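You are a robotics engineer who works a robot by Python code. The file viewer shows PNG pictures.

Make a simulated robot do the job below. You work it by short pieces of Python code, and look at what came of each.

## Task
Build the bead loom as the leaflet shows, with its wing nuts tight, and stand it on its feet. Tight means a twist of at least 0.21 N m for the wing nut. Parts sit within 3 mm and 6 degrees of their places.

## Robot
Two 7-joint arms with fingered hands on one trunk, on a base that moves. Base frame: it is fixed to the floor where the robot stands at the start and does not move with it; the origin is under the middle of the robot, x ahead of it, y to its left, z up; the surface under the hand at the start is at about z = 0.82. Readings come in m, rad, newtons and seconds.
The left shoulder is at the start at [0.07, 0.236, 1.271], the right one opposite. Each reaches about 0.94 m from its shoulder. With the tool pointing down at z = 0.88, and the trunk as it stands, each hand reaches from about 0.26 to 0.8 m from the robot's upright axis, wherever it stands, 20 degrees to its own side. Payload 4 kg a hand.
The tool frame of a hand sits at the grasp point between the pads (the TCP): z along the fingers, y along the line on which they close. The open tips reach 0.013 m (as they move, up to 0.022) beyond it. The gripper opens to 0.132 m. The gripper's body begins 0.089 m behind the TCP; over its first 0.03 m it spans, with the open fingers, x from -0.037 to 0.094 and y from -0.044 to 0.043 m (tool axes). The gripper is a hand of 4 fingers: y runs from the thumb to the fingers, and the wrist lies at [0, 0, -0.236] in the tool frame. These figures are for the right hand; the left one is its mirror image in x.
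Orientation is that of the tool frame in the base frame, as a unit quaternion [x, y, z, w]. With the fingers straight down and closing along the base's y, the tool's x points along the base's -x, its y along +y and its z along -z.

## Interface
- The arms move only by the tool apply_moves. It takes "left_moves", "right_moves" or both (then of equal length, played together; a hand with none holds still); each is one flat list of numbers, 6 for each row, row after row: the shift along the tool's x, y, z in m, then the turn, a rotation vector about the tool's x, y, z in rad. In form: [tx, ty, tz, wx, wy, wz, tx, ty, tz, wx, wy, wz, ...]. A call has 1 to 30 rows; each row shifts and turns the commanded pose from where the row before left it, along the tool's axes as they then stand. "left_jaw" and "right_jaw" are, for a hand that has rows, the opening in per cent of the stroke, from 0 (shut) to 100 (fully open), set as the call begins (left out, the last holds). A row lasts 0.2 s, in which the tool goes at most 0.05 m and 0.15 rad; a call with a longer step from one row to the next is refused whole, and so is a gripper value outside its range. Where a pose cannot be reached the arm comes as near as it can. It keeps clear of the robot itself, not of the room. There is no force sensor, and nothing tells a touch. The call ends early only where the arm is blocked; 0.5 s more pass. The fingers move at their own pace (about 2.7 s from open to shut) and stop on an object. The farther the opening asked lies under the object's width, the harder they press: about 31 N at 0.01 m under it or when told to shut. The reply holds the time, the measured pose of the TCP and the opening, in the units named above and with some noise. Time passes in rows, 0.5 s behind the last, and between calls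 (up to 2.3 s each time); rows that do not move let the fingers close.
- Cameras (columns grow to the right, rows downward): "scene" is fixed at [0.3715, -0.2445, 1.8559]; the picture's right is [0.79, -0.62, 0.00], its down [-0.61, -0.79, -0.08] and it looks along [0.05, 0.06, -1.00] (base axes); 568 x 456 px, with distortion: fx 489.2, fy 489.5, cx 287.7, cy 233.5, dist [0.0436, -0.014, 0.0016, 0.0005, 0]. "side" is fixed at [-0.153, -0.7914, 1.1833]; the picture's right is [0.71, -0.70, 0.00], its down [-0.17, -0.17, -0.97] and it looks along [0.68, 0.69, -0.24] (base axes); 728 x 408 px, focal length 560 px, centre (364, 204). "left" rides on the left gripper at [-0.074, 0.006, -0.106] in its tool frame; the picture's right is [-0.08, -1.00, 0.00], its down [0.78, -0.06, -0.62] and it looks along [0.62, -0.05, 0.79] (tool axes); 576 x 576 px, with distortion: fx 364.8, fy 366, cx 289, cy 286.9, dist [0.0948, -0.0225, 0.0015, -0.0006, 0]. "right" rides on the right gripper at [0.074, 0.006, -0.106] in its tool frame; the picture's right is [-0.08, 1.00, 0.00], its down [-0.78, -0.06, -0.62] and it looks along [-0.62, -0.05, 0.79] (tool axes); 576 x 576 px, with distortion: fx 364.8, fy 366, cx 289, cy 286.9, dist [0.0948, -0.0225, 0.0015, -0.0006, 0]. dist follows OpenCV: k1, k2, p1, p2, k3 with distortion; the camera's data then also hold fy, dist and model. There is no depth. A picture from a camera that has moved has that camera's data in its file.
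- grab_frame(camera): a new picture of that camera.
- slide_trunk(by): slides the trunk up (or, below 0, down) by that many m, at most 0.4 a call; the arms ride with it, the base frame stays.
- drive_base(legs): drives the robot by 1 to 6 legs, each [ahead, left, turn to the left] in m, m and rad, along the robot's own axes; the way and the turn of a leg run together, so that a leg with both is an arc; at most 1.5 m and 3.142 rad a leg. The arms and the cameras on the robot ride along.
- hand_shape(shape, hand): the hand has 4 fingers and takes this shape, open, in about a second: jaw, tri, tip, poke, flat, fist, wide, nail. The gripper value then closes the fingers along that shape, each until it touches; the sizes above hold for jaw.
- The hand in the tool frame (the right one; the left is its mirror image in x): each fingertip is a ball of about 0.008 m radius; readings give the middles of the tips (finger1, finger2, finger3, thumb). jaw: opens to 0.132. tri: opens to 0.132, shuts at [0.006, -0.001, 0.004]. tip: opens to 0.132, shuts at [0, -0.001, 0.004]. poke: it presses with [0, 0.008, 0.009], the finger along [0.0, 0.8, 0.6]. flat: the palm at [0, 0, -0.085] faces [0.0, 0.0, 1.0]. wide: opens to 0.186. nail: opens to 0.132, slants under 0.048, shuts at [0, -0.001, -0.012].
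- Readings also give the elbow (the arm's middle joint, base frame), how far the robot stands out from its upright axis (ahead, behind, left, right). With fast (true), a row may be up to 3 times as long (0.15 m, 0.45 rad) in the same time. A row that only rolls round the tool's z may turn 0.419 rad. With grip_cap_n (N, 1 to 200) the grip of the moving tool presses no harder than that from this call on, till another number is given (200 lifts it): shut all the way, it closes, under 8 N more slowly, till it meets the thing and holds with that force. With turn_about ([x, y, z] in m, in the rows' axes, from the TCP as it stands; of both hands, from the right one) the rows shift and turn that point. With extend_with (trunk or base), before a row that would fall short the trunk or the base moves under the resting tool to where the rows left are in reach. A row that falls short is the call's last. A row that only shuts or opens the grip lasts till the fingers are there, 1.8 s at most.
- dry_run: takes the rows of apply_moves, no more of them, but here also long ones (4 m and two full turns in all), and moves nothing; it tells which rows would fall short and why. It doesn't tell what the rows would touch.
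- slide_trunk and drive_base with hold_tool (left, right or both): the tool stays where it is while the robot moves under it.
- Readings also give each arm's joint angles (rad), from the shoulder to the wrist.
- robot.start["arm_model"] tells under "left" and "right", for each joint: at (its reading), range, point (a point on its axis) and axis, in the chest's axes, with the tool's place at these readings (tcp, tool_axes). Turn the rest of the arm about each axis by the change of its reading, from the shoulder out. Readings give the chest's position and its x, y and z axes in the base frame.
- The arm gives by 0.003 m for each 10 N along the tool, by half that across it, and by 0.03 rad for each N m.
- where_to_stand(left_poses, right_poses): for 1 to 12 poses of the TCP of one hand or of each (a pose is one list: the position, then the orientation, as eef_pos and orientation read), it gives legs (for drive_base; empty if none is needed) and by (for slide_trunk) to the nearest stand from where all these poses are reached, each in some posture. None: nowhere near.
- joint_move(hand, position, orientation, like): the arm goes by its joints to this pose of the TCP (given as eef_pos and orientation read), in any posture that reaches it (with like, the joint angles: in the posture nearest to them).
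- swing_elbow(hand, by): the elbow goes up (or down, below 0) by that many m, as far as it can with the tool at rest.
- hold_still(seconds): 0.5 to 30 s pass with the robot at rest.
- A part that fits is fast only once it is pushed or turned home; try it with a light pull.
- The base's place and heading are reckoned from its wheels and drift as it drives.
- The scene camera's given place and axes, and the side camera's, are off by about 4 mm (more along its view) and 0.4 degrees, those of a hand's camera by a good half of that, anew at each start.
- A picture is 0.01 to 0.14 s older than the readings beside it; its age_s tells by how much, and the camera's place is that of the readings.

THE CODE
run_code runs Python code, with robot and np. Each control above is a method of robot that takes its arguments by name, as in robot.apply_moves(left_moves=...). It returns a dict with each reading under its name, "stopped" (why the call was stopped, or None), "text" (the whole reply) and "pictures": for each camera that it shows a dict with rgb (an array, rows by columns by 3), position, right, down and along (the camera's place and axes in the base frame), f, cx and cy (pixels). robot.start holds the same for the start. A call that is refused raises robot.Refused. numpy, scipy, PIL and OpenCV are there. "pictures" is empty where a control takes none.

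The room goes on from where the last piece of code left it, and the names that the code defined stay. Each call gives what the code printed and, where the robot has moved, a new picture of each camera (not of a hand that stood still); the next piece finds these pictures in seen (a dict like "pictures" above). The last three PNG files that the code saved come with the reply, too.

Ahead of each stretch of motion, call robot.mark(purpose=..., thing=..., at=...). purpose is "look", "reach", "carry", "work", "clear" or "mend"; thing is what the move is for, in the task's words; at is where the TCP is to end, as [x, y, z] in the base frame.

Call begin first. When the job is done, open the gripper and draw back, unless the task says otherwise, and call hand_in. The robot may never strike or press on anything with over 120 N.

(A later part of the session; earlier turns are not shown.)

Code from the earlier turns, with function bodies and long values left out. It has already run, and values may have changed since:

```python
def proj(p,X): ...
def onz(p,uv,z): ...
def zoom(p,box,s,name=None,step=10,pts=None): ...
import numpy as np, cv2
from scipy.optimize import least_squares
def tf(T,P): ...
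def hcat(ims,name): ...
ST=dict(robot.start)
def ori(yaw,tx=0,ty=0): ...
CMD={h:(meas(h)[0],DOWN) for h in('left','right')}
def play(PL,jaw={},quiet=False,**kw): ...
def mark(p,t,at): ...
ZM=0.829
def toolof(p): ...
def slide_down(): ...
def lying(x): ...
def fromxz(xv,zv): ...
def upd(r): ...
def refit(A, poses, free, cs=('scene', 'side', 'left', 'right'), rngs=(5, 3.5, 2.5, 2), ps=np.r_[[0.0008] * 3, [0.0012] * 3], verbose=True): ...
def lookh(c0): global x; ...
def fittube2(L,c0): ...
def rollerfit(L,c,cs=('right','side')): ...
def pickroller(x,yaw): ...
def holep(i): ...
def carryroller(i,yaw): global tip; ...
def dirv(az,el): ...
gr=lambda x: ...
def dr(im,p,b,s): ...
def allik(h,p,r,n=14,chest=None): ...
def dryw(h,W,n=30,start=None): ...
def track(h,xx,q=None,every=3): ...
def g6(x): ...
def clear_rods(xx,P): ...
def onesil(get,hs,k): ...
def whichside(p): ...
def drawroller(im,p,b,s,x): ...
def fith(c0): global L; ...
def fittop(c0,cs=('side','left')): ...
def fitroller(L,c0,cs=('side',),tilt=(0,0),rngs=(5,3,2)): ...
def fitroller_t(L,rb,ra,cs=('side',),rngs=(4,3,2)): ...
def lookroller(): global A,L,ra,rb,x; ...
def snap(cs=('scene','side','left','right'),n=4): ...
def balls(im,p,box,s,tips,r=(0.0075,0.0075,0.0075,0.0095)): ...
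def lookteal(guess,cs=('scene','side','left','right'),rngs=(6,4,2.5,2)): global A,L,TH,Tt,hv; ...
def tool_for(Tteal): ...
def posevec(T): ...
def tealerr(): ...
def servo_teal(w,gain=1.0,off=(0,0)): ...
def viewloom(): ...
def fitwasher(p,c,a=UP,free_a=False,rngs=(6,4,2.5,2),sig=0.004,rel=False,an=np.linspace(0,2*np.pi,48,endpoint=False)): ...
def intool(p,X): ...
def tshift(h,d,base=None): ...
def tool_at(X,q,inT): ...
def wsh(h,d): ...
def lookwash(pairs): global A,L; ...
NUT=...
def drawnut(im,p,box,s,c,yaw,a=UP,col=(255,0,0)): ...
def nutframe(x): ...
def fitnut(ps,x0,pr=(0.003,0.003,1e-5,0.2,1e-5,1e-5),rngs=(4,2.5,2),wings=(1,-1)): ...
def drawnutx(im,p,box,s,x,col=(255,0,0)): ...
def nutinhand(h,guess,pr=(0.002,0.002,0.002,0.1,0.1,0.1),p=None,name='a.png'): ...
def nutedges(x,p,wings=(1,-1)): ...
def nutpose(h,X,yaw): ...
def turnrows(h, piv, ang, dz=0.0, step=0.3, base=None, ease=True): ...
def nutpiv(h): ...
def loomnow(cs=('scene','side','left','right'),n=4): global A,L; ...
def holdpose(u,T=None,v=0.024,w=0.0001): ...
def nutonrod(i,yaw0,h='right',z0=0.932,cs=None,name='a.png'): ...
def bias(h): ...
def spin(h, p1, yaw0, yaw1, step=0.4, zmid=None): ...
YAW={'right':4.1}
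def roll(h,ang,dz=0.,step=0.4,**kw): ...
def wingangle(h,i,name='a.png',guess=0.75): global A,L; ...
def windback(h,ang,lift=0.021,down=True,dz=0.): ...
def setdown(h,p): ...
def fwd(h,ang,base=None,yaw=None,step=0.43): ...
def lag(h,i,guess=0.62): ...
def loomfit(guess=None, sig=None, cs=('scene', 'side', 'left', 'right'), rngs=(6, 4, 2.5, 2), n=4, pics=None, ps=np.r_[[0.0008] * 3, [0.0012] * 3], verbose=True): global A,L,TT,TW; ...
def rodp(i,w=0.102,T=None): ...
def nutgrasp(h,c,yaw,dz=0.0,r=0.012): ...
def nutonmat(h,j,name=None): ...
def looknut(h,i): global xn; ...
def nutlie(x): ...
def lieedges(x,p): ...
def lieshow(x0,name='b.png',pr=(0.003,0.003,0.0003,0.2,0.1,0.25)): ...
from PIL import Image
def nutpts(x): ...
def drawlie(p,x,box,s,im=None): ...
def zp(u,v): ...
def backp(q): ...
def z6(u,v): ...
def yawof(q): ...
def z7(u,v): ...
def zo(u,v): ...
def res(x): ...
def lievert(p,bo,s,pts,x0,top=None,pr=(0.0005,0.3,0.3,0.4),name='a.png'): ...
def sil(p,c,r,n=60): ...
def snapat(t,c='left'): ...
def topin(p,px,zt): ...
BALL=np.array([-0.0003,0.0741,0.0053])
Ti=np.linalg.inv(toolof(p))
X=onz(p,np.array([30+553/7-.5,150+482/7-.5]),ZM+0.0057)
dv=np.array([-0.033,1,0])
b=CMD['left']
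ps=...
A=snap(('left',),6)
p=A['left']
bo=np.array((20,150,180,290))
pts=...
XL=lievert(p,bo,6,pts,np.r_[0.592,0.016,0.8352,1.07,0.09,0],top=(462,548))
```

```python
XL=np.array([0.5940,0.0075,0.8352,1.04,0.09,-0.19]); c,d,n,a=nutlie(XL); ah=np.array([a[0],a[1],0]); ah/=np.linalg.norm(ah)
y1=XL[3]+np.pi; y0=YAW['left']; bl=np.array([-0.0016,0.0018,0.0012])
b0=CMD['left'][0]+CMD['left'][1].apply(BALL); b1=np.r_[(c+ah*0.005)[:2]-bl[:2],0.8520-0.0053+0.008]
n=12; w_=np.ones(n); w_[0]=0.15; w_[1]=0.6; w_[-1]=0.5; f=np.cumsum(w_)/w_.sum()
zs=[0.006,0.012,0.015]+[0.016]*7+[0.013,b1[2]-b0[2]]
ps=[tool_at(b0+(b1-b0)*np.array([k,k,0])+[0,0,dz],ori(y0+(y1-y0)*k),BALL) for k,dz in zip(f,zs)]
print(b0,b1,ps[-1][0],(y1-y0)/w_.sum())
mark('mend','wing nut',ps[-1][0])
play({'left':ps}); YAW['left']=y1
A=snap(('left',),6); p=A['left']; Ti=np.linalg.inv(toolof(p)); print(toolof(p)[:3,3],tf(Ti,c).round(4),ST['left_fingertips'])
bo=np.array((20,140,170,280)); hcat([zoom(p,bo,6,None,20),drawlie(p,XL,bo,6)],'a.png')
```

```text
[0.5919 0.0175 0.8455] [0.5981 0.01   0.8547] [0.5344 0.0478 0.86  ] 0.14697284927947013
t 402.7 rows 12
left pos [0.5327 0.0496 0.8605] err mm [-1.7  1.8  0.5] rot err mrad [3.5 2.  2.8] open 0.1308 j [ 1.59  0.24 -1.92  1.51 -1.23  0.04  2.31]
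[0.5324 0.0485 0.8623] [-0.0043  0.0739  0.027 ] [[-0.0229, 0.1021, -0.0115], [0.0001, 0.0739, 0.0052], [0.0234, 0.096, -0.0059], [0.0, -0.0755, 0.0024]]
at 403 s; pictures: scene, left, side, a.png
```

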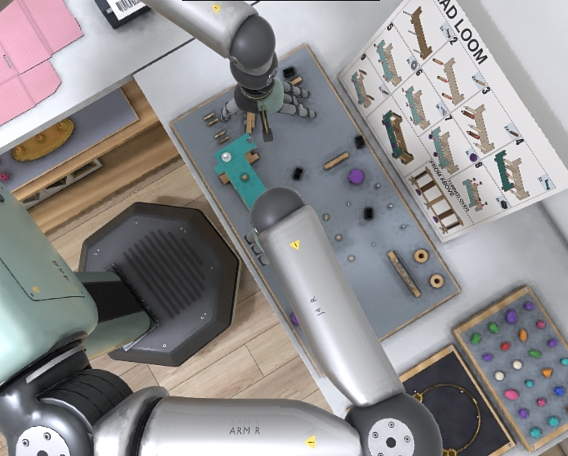

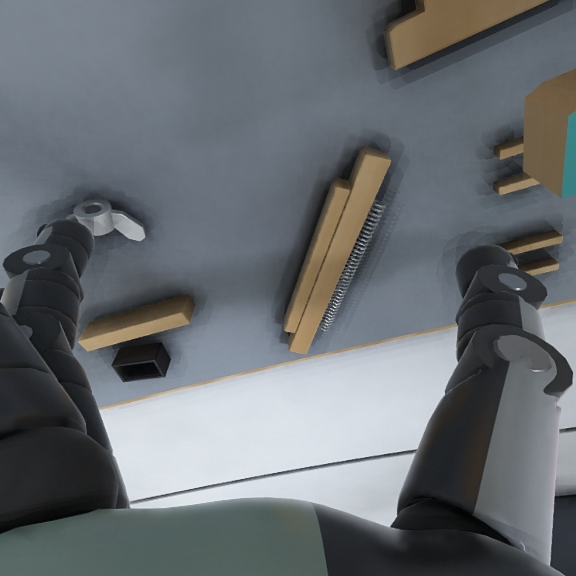

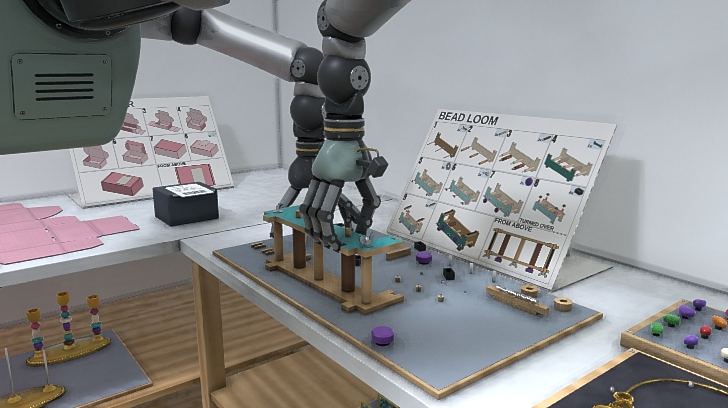

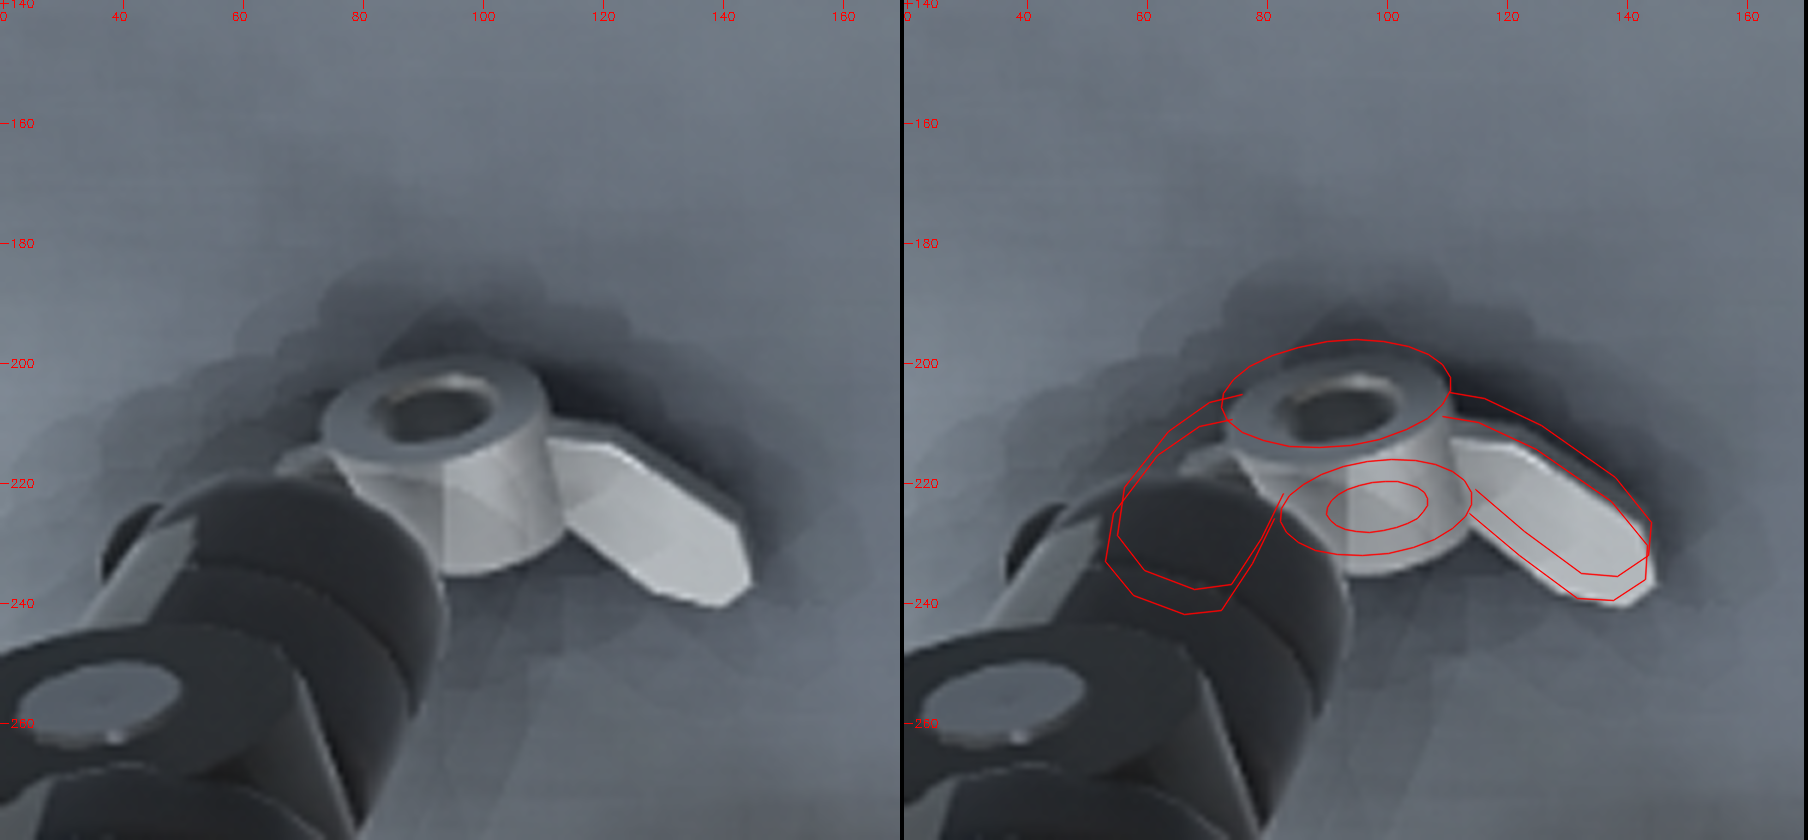

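```python
bc=(20+436/6-.5,140+410/6-.5)
for z in (0.025,0.026,0.027): print(z,topin(p,bc,z).round(4))
pts={(-16,9.5):(738,525),(-15.6,14.6):(752,585),(-12.7,16.2):(722,606),(-8.7,14.4):(652,590),(-10.3,2.2):(612,445),(-5.6,8.6):(568,515)}
def res(x):
    c,d,n,a=nutlie(x); n=n*np.sign(n[2]); r=[]; zz=lambda u,v: np.array([20+u/6-0.5,140+v/6-0.5])
    for k,q in pts.items(): r+=list(proj(p,np.array([c+k[0]*d*0.001+k[1]*a*0.001+NUT['t']*n]))[0]-zz(*q))
    r+=list(2*(proj(p,np.array([c-a*0.0003]))[0]-np.array(bc)))
    return np.r_[r,(x[2:]-np.r_[0.8362,XL[3:]])/[0.0002,0.2,0.03,0.1]]
for sg in (1,-1):
    pts={(sg*abs(k[0]),k[1]):v for k,v in pts.items()}
    s_=least_squares(res,XL,x_scale=[.001,.001,.001,.1,.1,.1]); c,d,n,a=nutlie(s_.x); print(sg,s_.x.round(4),np.abs(s_.fun).max().round(2),tf(Ti,c).round(4),(Ti[:3,:3]@a).round(3))
    if np.abs(s_.fun).max()<5: Image.fromarray(drawlie(p,s_.x,bo,6)).save('a.png')
```

```text
0.025 [-0.0041  0.0731  0.025 ]
0.026 [-0.0036  0.0736  0.026 ]
0.027 [-0.0031  0.0741  0.027 ]
1 [ 0.5943  0.0084  0.8362  1.1223  0.1135 -0.174 ] 2.11 [-0.0034  0.0737  0.026 ] [ 0.99  -0.08   0.115]
-1 [ 0.5936  0.009   0.8363  2.1134 -0.3493  1.188 ] 14.64 [-0.0032  0.0728  0.0259] [ 0.45  -0.826 -0.34 ]
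at 403 s; pictures: a.png
```

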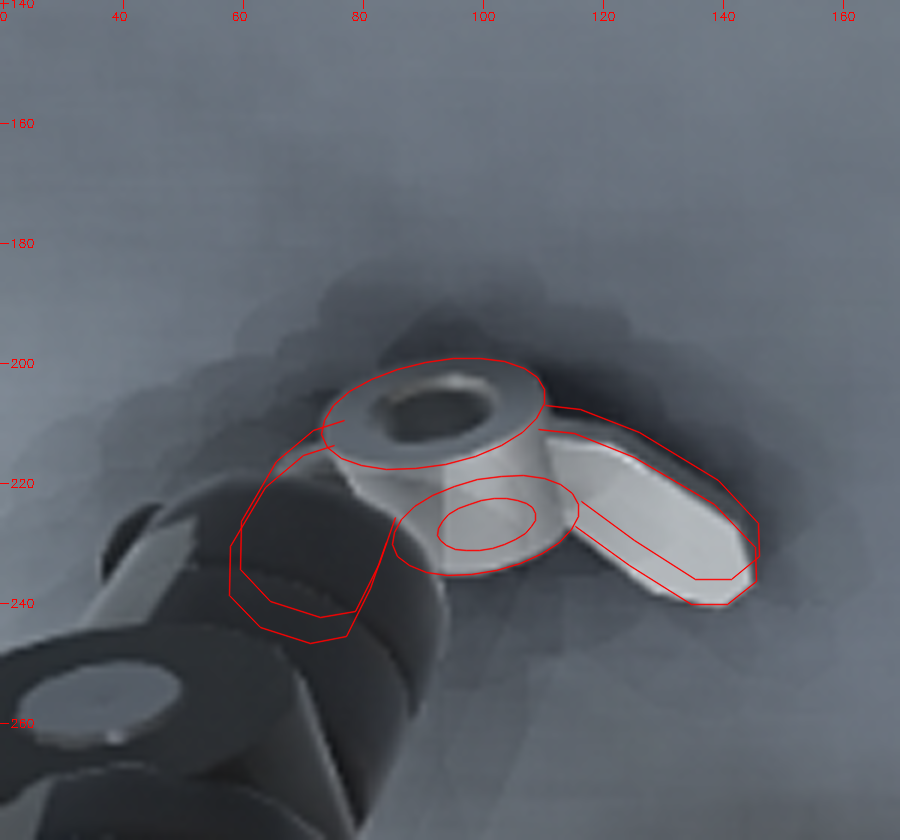

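```python
dv=np.array([-0.999,0.04,0]); b=CMD['left']
ps=[tshift('left',np.array([0.0005,-0.0002,0])+dv*s+np.array([0,0,z]),b) for s,z in ((0,0.0055),(0,0.0079),(0.009,0.0080),(0.018,0.0088),(0.021,0.004),(0.021,-0.008),(0.019,-0.018))]
mark('mend','wing nut',ps[-1][0])
play({'left':ps})
A=snap(('left',))
zoom(A['left'],(40,150,200,290),6,'a.png')
print(toolof(A['left'])[:3,3], ST['left_fingertips'])
```

```text
t 404.5 rows 7
left pos [0.5231 0.0333 0.8786] err mm [-2.4  1.7  0.6] rot err mrad [0.7 2.7 0. ] open 0.1308 j [ 1.64  0.21 -1.92  1.54 -1.23  0.07  2.37]
[0.5235 0.0329 0.8783] [[-0.0229, 0.1021, -0.0115], [0.0001, 0.0739, 0.0052], [0.0234, 0.096, -0.0059], [0.0, -0.0755, 0.0024]]
at 404 s; pictures: scene, left, side, a.png
```

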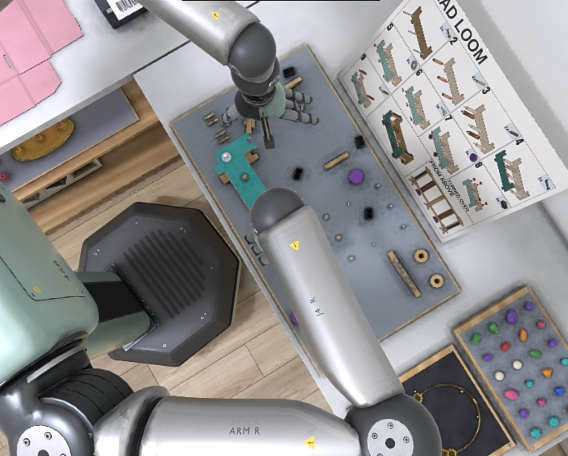

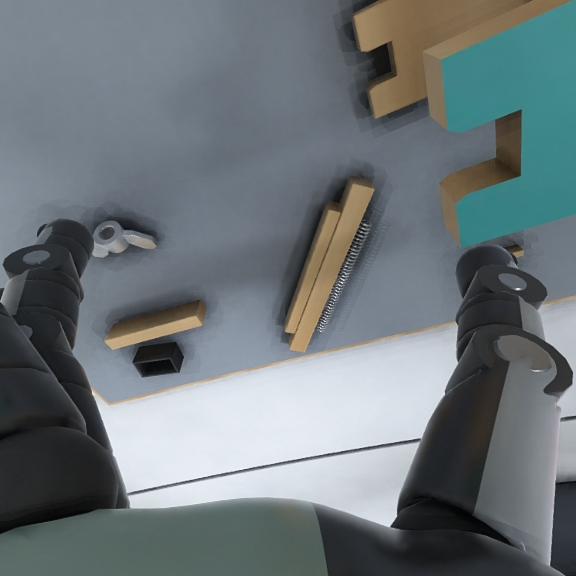

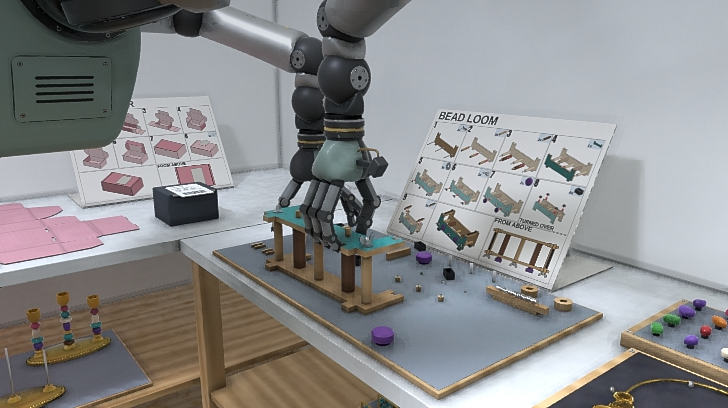

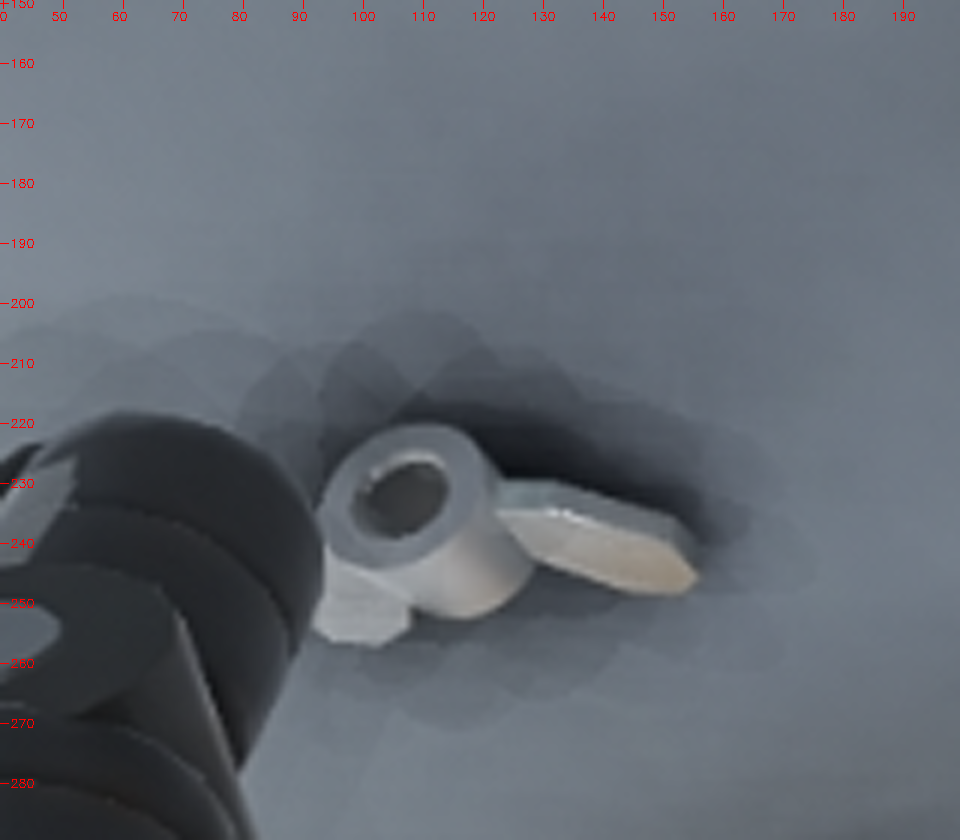

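```python
A=snap(('left',),6); p=A['left']; bo=np.array((60,190,180,280))
zoom(p,bo,8,'a.png')
```

```text
at 404 s; pictures: a.png
```

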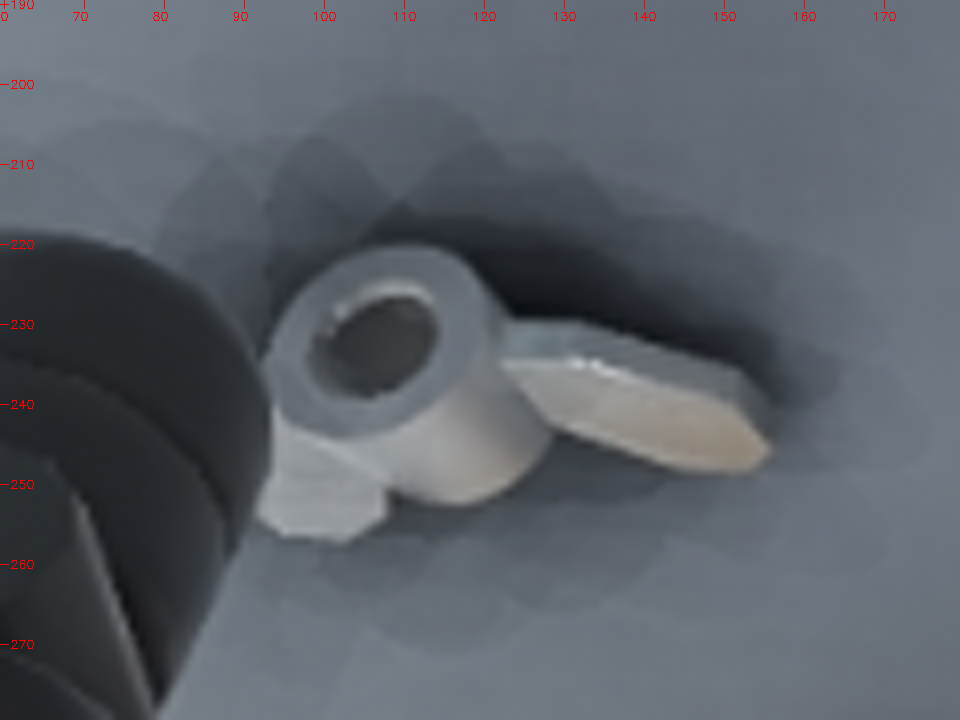

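```python
Ti=np.linalg.inv(toolof(p)); bc=(60+372/8-.5,190+340/8-.5)
pts={(16,9.5):(725,412),(15.6,14.6):(770,455),(12.7,16.2):(750,474),(8.7,14.4):(672,470),(10.3,2.2):(585,362),(5.6,8.6):(555,432),(-8.7,14.4):(385,522),(-12.7,16.2):(342,543),(-15.6,14.6):(283,538)}
def res(x):
    c,d,n,a=nutlie(x); n=n*np.sign(n[2]); r=[]; zz=lambda u,v: np.array([60+u/8-0.5,190+v/8-0.5])
    for k,q in pts.items(): r+=list(proj(p,np.array([c+k[0]*d*0.001+k[1]*a*0.001+NUT['t']*n]))[0]-zz(*q))
    r+=list(2*(proj(p,np.array([c-a*0.0003]))[0]-np.array(bc)))
    return np.r_[r,(x[2:]-np.r_[0.8365,XL[3:5],0])/[0.0003,0.3,0.3,0.3]]
s_=least_squares(res,XL,x_scale=[.001,.001,.001,.1,.1,.1]); XL=s_.x; c,d,n,a=nutlie(s_.x); print(s_.x.round(4),np.abs(s_.fun).max().round(2),tf(Ti,c).round(4),(Ti[:3,:3]@a).round(3),toolof(p)[:3,3],CMD['left'][0])
Image.fromarray(drawlie(p,s_.x,bo,8)).save('a.png')
```

```text
[ 0.5996  0.0074  0.8365  1.3123  0.4583 -0.0039] 1.49 [0.0166 0.0786 0.0416] [ 0.864 -0.24   0.442] [0.5235 0.0329 0.8783] [0.5255 0.0316 0.878 ]
at 404 s; pictures: a.png
```

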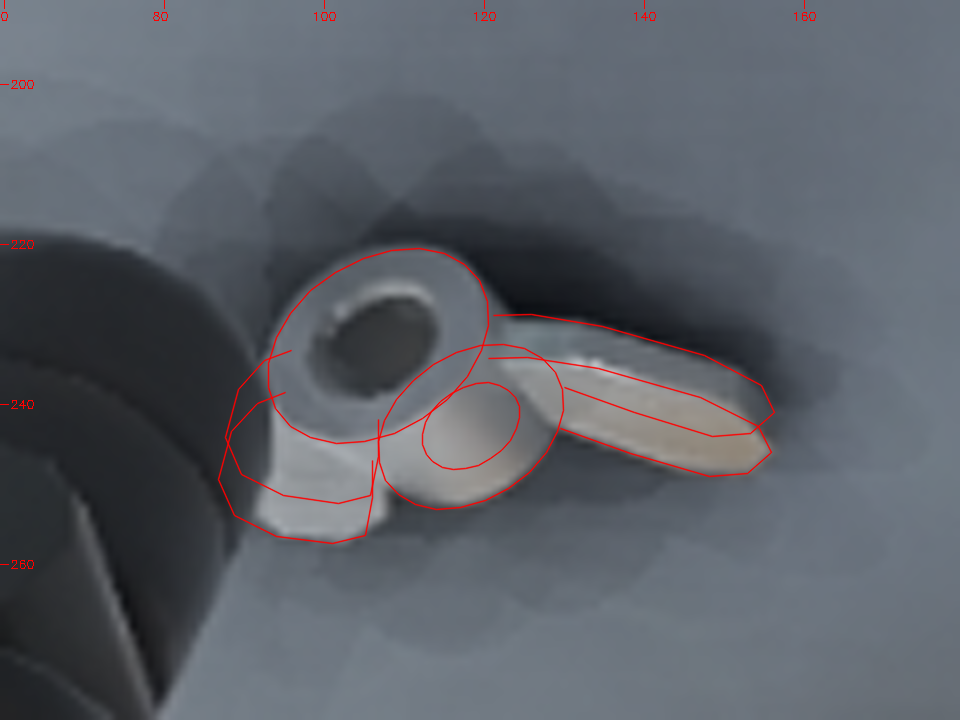

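```python
cw=tf(toolof(p),[0.0163,0.0783,0.041]); ah=np.array([np.cos(XL[3]),np.sin(XL[3]),0]); XL[:3]=np.r_[cw[:2],0.838]; XL[4]=0.48
PIV=cw-ah*0.0037   # where the base's bottom edge lands when the hub is flat
y1=4.31; y0=YAW['left']; BALL=np.array([-0.0012,0.0737,0.0053]); bl=np.array([-0.0020,0.0015,0.0014])
b0=CMD['left'][0]+CMD['left'][1].apply(BALL); b1=np.r_[(PIV+ah*0.0104)[:2],ZM+0.0213+0.005]-bl
ps=[tool_at(b0+(b1-b0)*np.array([k,k,kz]),ori(y0+(y1-y0)*k),BALL) for k,kz in ((0.3,0.1),(0.7,0.45),(1,0.85),(1,1))]
print(b0,b1,ps[-1][0])
mark('mend','wing nut',ps[-1][0])
play({'left':ps}); YAW['left']=y1
A=snap(('left',),6); p=A['left']; Ti=np.linalg.inv(toolof(p)); print(toolof(p)[:3,3],tf(Ti,XL[:3]).round(4),ST['left_fingertips'])
bo=np.array((40,160,160,260)); hcat([zoom(p,bo,8,None,20),drawlie(p,XL,bo,8)],'a.png')
```

```text
[ 0.5885 -0.0068  0.8727] [0.6029 0.0123 0.8539] [0.5356 0.0422 0.8592]
t 405.8 rows 4
left pos [0.5336 0.0447 0.8603] err mm [-2.   2.5  1.1] rot err mrad [ 1.7  1.1 -1.8] open 0.1308 j [ 1.6   0.23 -1.93  1.5  -1.22  0.05  2.44]
[0.5346 0.044  0.8603] [-0.0083  0.0738  0.0223] [[-0.0229, 0.1021, -0.0115], [0.0001, 0.0739, 0.0052], [0.0234, 0.096, -0.0059], [0.0, -0.0755, 0.0024]]
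at 406 s; pictures: scene, left, side, a.png
```

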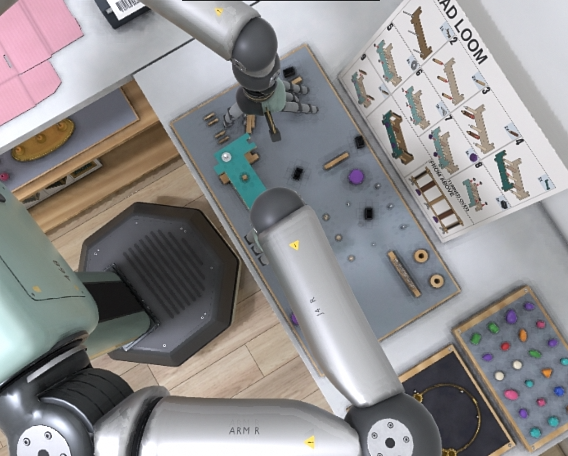

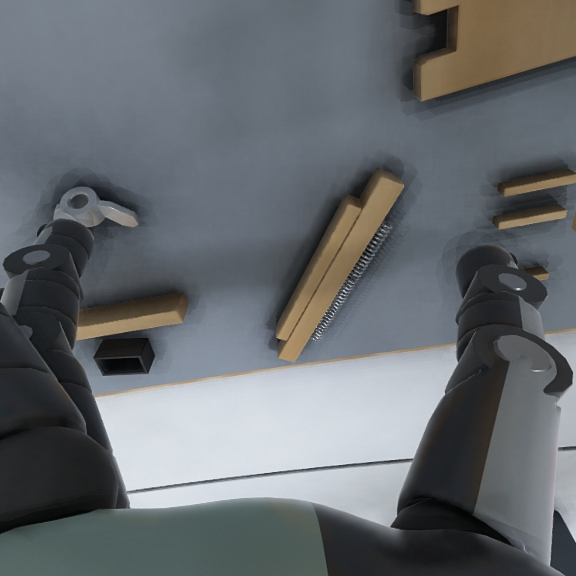

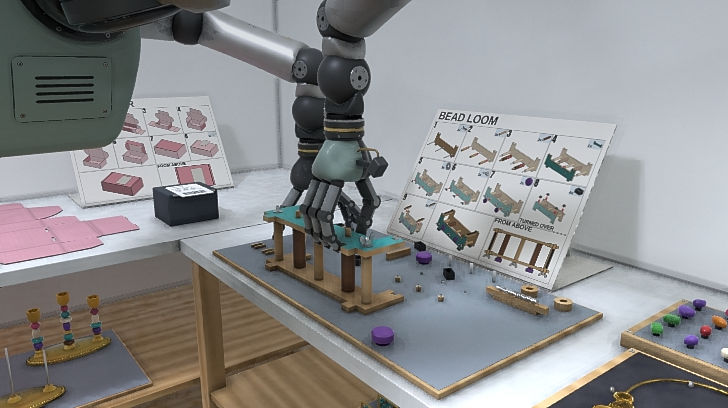

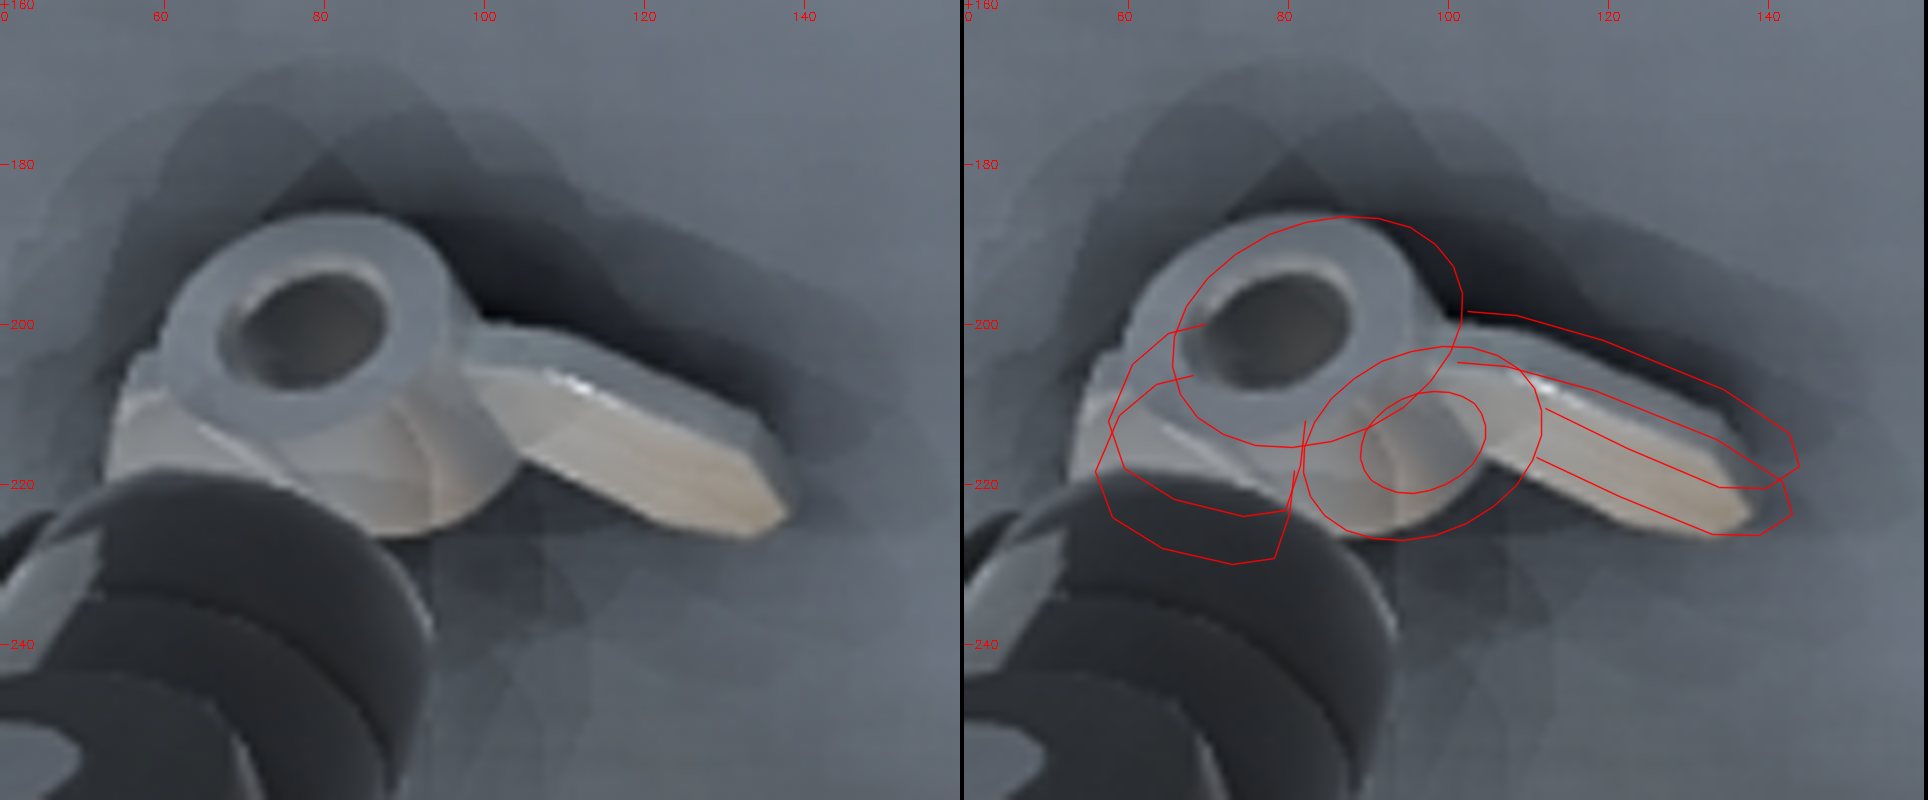

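```python
bc=(40+306/8-.5,160+325/8-.5)
pts={(16,9.5):(745,462),(15.6,14.6):(790,520),(12.7,16.2):(757,540),(8.7,14.4):(662,530),(10.3,2.2):(565,372),(5.6,8.6):(523,458),(-10.3,2.2):(117,402)}
def res(x):
    c,d,n,a=nutlie(x); n=n*np.sign(n[2]); r=[]; zz=lambda u,v: np.array([40+u/8-0.5,160+v/8-0.5])
    for k,q in pts.items(): r+=list(proj(p,np.array([c+k[0]*d*0.001+k[1]*a*0.001+NUT['t']*n]))[0]-zz(*q))
    r+=list(2*(proj(p,np.array([c-a*0.0003]))[0]-np.array(bc)))
    return np.r_[r,(x[2:]-np.r_[0.8378,XL[3:5],0])/[0.0002,0.3,0.05,0.05]]
s_=least_squares(res,XL,x_scale=[.001,.001,.001,.1,.1,.1]); c,d,n,a=nutlie(s_.x); ct=tf(Ti,c); at=Ti[:3,:3]@a; print(s_.x.round(4),np.abs(s_.fun).max().round(2),ct.round(4),at.round(3))
Image.fromarray(drawlie(p,s_.x,bo,8)).save('a.png')
```

```text
[0.6012 0.0068 0.8378 1.3436 0.4592 0.0181] 1.23 [-0.0079  0.0759  0.0225] [ 0.881 -0.159  0.445]
at 406 s; pictures: a.png
```

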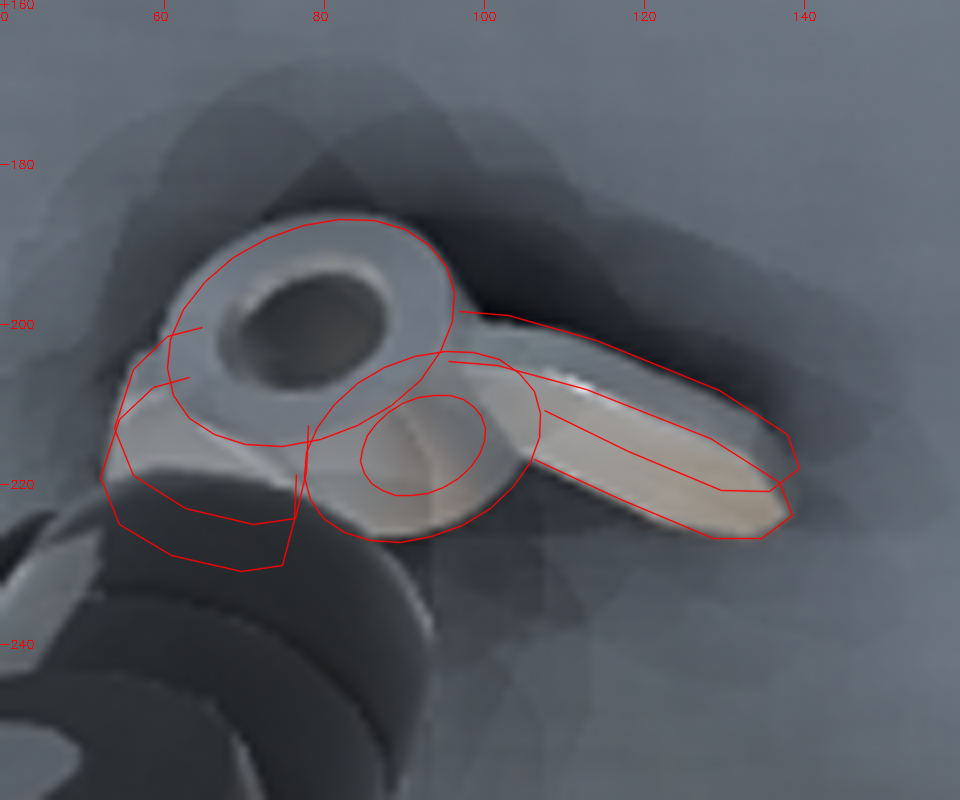

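```python
dv=np.array([-0.984,0.177,0]); b=CMD['left']
ps=[tshift('left',np.array([-0.0003,0.0012,0])+dv*s*0.001+np.array([0,0,z*0.001]),b) for s,z in ((0,3.0),(0.5,5.5),(6,7.0),(13.5,6.7),(19.5,7.8),(24,9.6))]
mark('mend','wing nut',ps[-1][0])
play({'left':ps})
A=snap(('left',))
zoom(A['left'],(20,160,180,310),6,'a.png')
print(toolof(A['left'])[:3,3], ST['left_fingertips'])
```

```text
t 407.2 rows 6
left pos [0.5296 0.0223 0.8496] err mm [-1.6  4.2  0. ] rot err mrad [ 1.7  1.1 -1.8] open 0.1308 j [ 1.57  0.17 -1.92  1.46 -1.22  0.03  2.46]
[0.5289 0.0199 0.8496] [[-0.0229, 0.1021, -0.0115], [0.0001, 0.0758, 0.0052], [0.0234, 0.096, -0.0059], [0.0, -0.0755, 0.0024]]
at 407 s; pictures: scene, left, side, a.png
```

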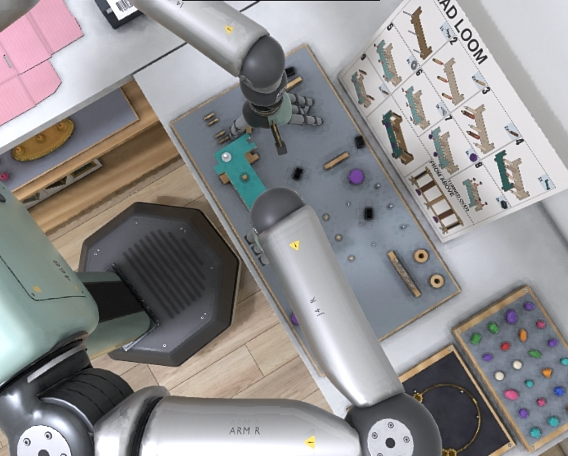

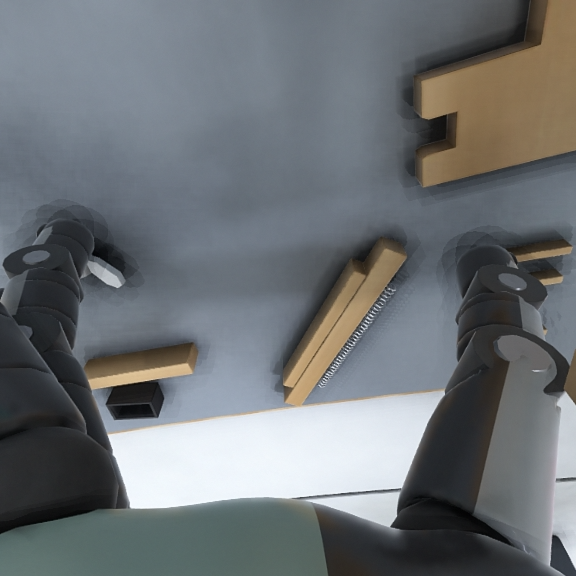

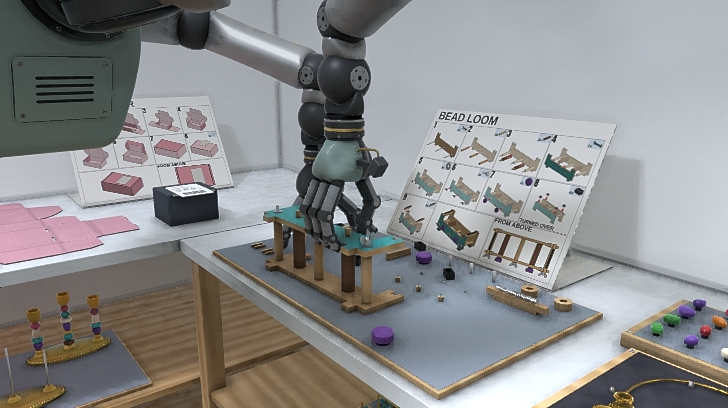

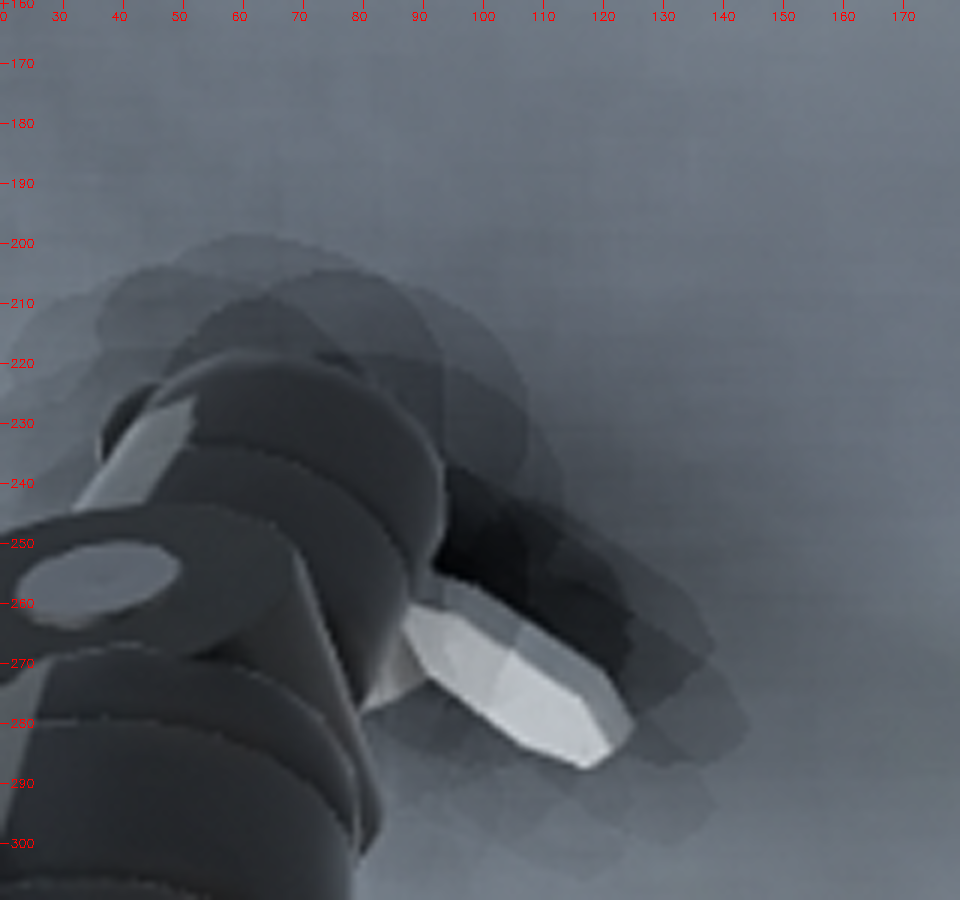

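```python
p=A['left']; Ti=np.linalg.inv(toolof(p)); bo=np.array((20,160,180,310))
pts={(16,9.5):(580,697),(15.6,14.6):(612,747),(12.7,16.2):(590,770),(8.7,14.4):(525,745),(10.3,2.2):(455,615),(5.6,8.6):(430,680)}
low={(16,9.5):(604,673),(15.6,14.6):(634,722),(10.3,2.2):(478,588)}
def res(x):
    c,d,n,a=nutlie(x); r=[]; zz=lambda u,v: np.array([20+u/6-0.5,160+v/6-0.5])
    for k,q in pts.items(): r+=list(proj(p,np.array([c+k[0]*d*0.001+k[1]*a*0.001+NUT['t']*n*sg]))[0]-zz(*q))
    for k,q in low.items(): r+=list(proj(p,np.array([c+k[0]*d*0.001+k[1]*a*0.001-NUT['t']*n*sg]))[0]-zz(*q))
    return np.r_[r,(x[2]-0.836)/0.001]
sg=np.sign(nutlie(XL)[2][2])
for pit in (0.3,-0.3,-0.9):
    s_=least_squares(res,np.r_[0.598,-0.003,0.836,1.3,pit,0],x_scale=[.001,.001,.001,.1,.1,.1]); c,d,n,a=nutlie(s_.x); ct=tf(Ti,c); at=Ti[:3,:3]@a; print(s_.x.round(4),np.abs(s_.fun).max().round(2),ct.round(4),at.round(3))
B=snap(('left',),4)['left']
hcat([drawlie(p,s_.x,bo,5),zoom(B,bo,5,None,20)],'a.png')
```

```text
[ 0.6069 -0.0025  0.8356  1.3516  0.1587  0.2064] 1.04 [0.0101 0.0805 0.0139] [ 0.97  -0.182  0.158]
[ 0.6069 -0.0025  0.8356  1.3516  0.1587  0.2064] 1.04 [0.0101 0.0805 0.0139] [ 0.97  -0.182  0.158]
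[ 0.6069 -0.0025  0.8356  1.3516  0.1587  0.2064] 1.04 [0.0101 0.0805 0.0139] [ 0.97  -0.182  0.158]
at 407 s; pictures: a.png
```

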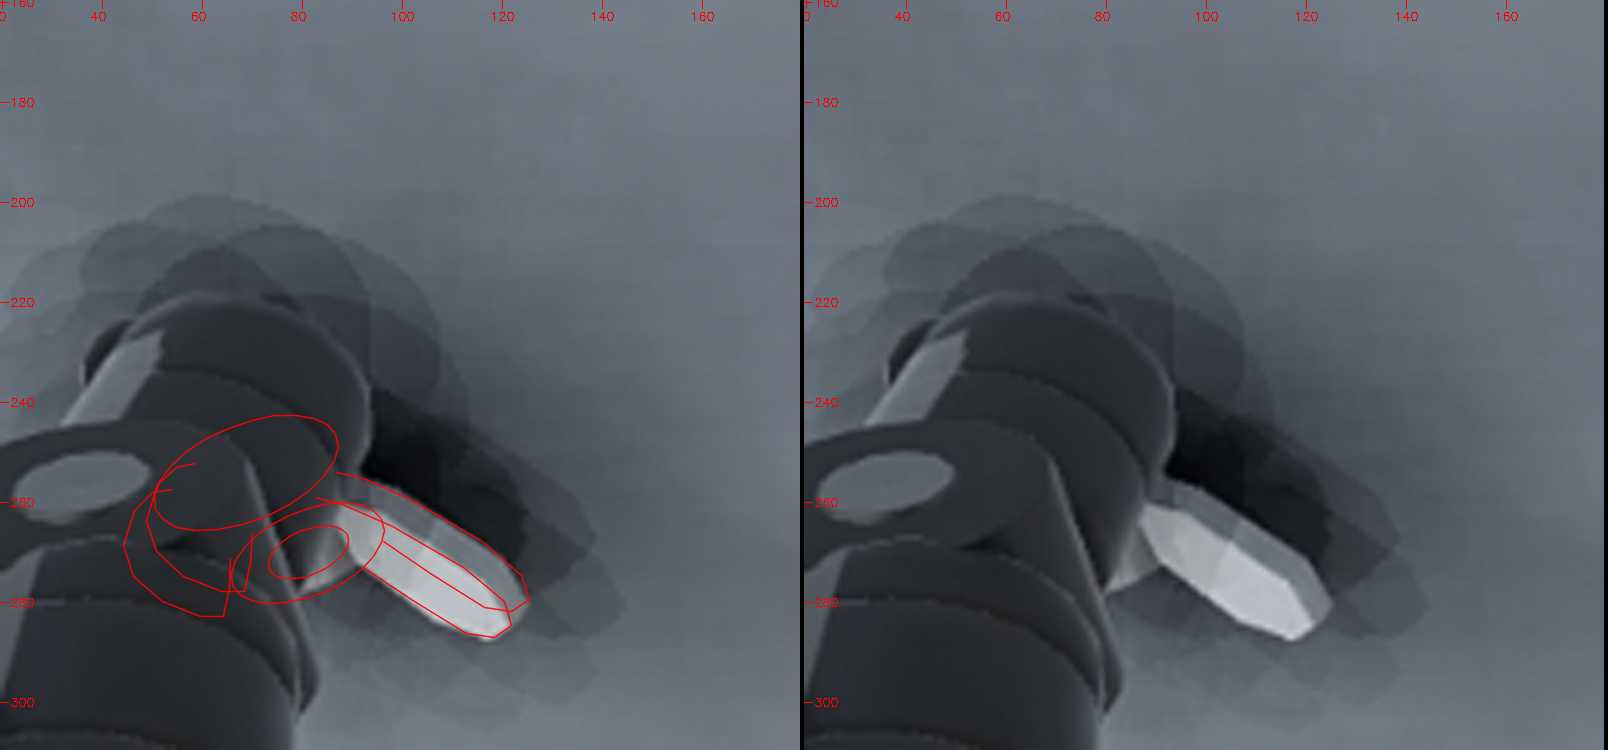

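```python
XL=s_.x.copy(); b=CMD['left']
d_=np.array([0.0101,0.0805])+0.0026*np.array([0.983,-0.184])-np.array([-0.0012,0.0726])
ps=[tshift('left',v,b) for v in ([-0.001,0,-0.006],[d_[0]*0.4,d_[1]*0.4,-0.0105],[d_[0],d_[1],-0.0105],[d_[0],d_[1],-0.0100])]
mark('mend','wing nut',ps[-1][0])
play({'left':ps})
A=snap(('left',),6); p=A['left']; Ti=np.linalg.inv(toolof(p)); print(toolof(p)[:3,3],CMD['left'][0],tf(Ti,XL[:3]).round(4),ST['left_fingertips'])
bo=np.array((40,170,160,270)); hcat([zoom(p,bo,8,None,20),drawlie(p,XL,bo,8)],'a.png')
```

```text
t 408.2 rows 4
left pos [0.5434 0.0316 0.8606] err mm [-0.1  3.6  1. ] rot err mrad [ 1.7  1.1 -1.8] open 0.1308 j [ 1.59  0.18 -1.92  1.43 -1.23  0.06  2.42]
[0.5421 0.0295 0.8612] [0.5435 0.028  0.8596] [-0.0038  0.0722  0.0255] [[-0.0229, 0.1021, -0.0115], [0.0001, 0.0758, 0.0052], [0.0234, 0.096, -0.0059], [0.0, -0.0755, 0.0024]]
at 408 s; pictures: scene, left, side, a.png
```

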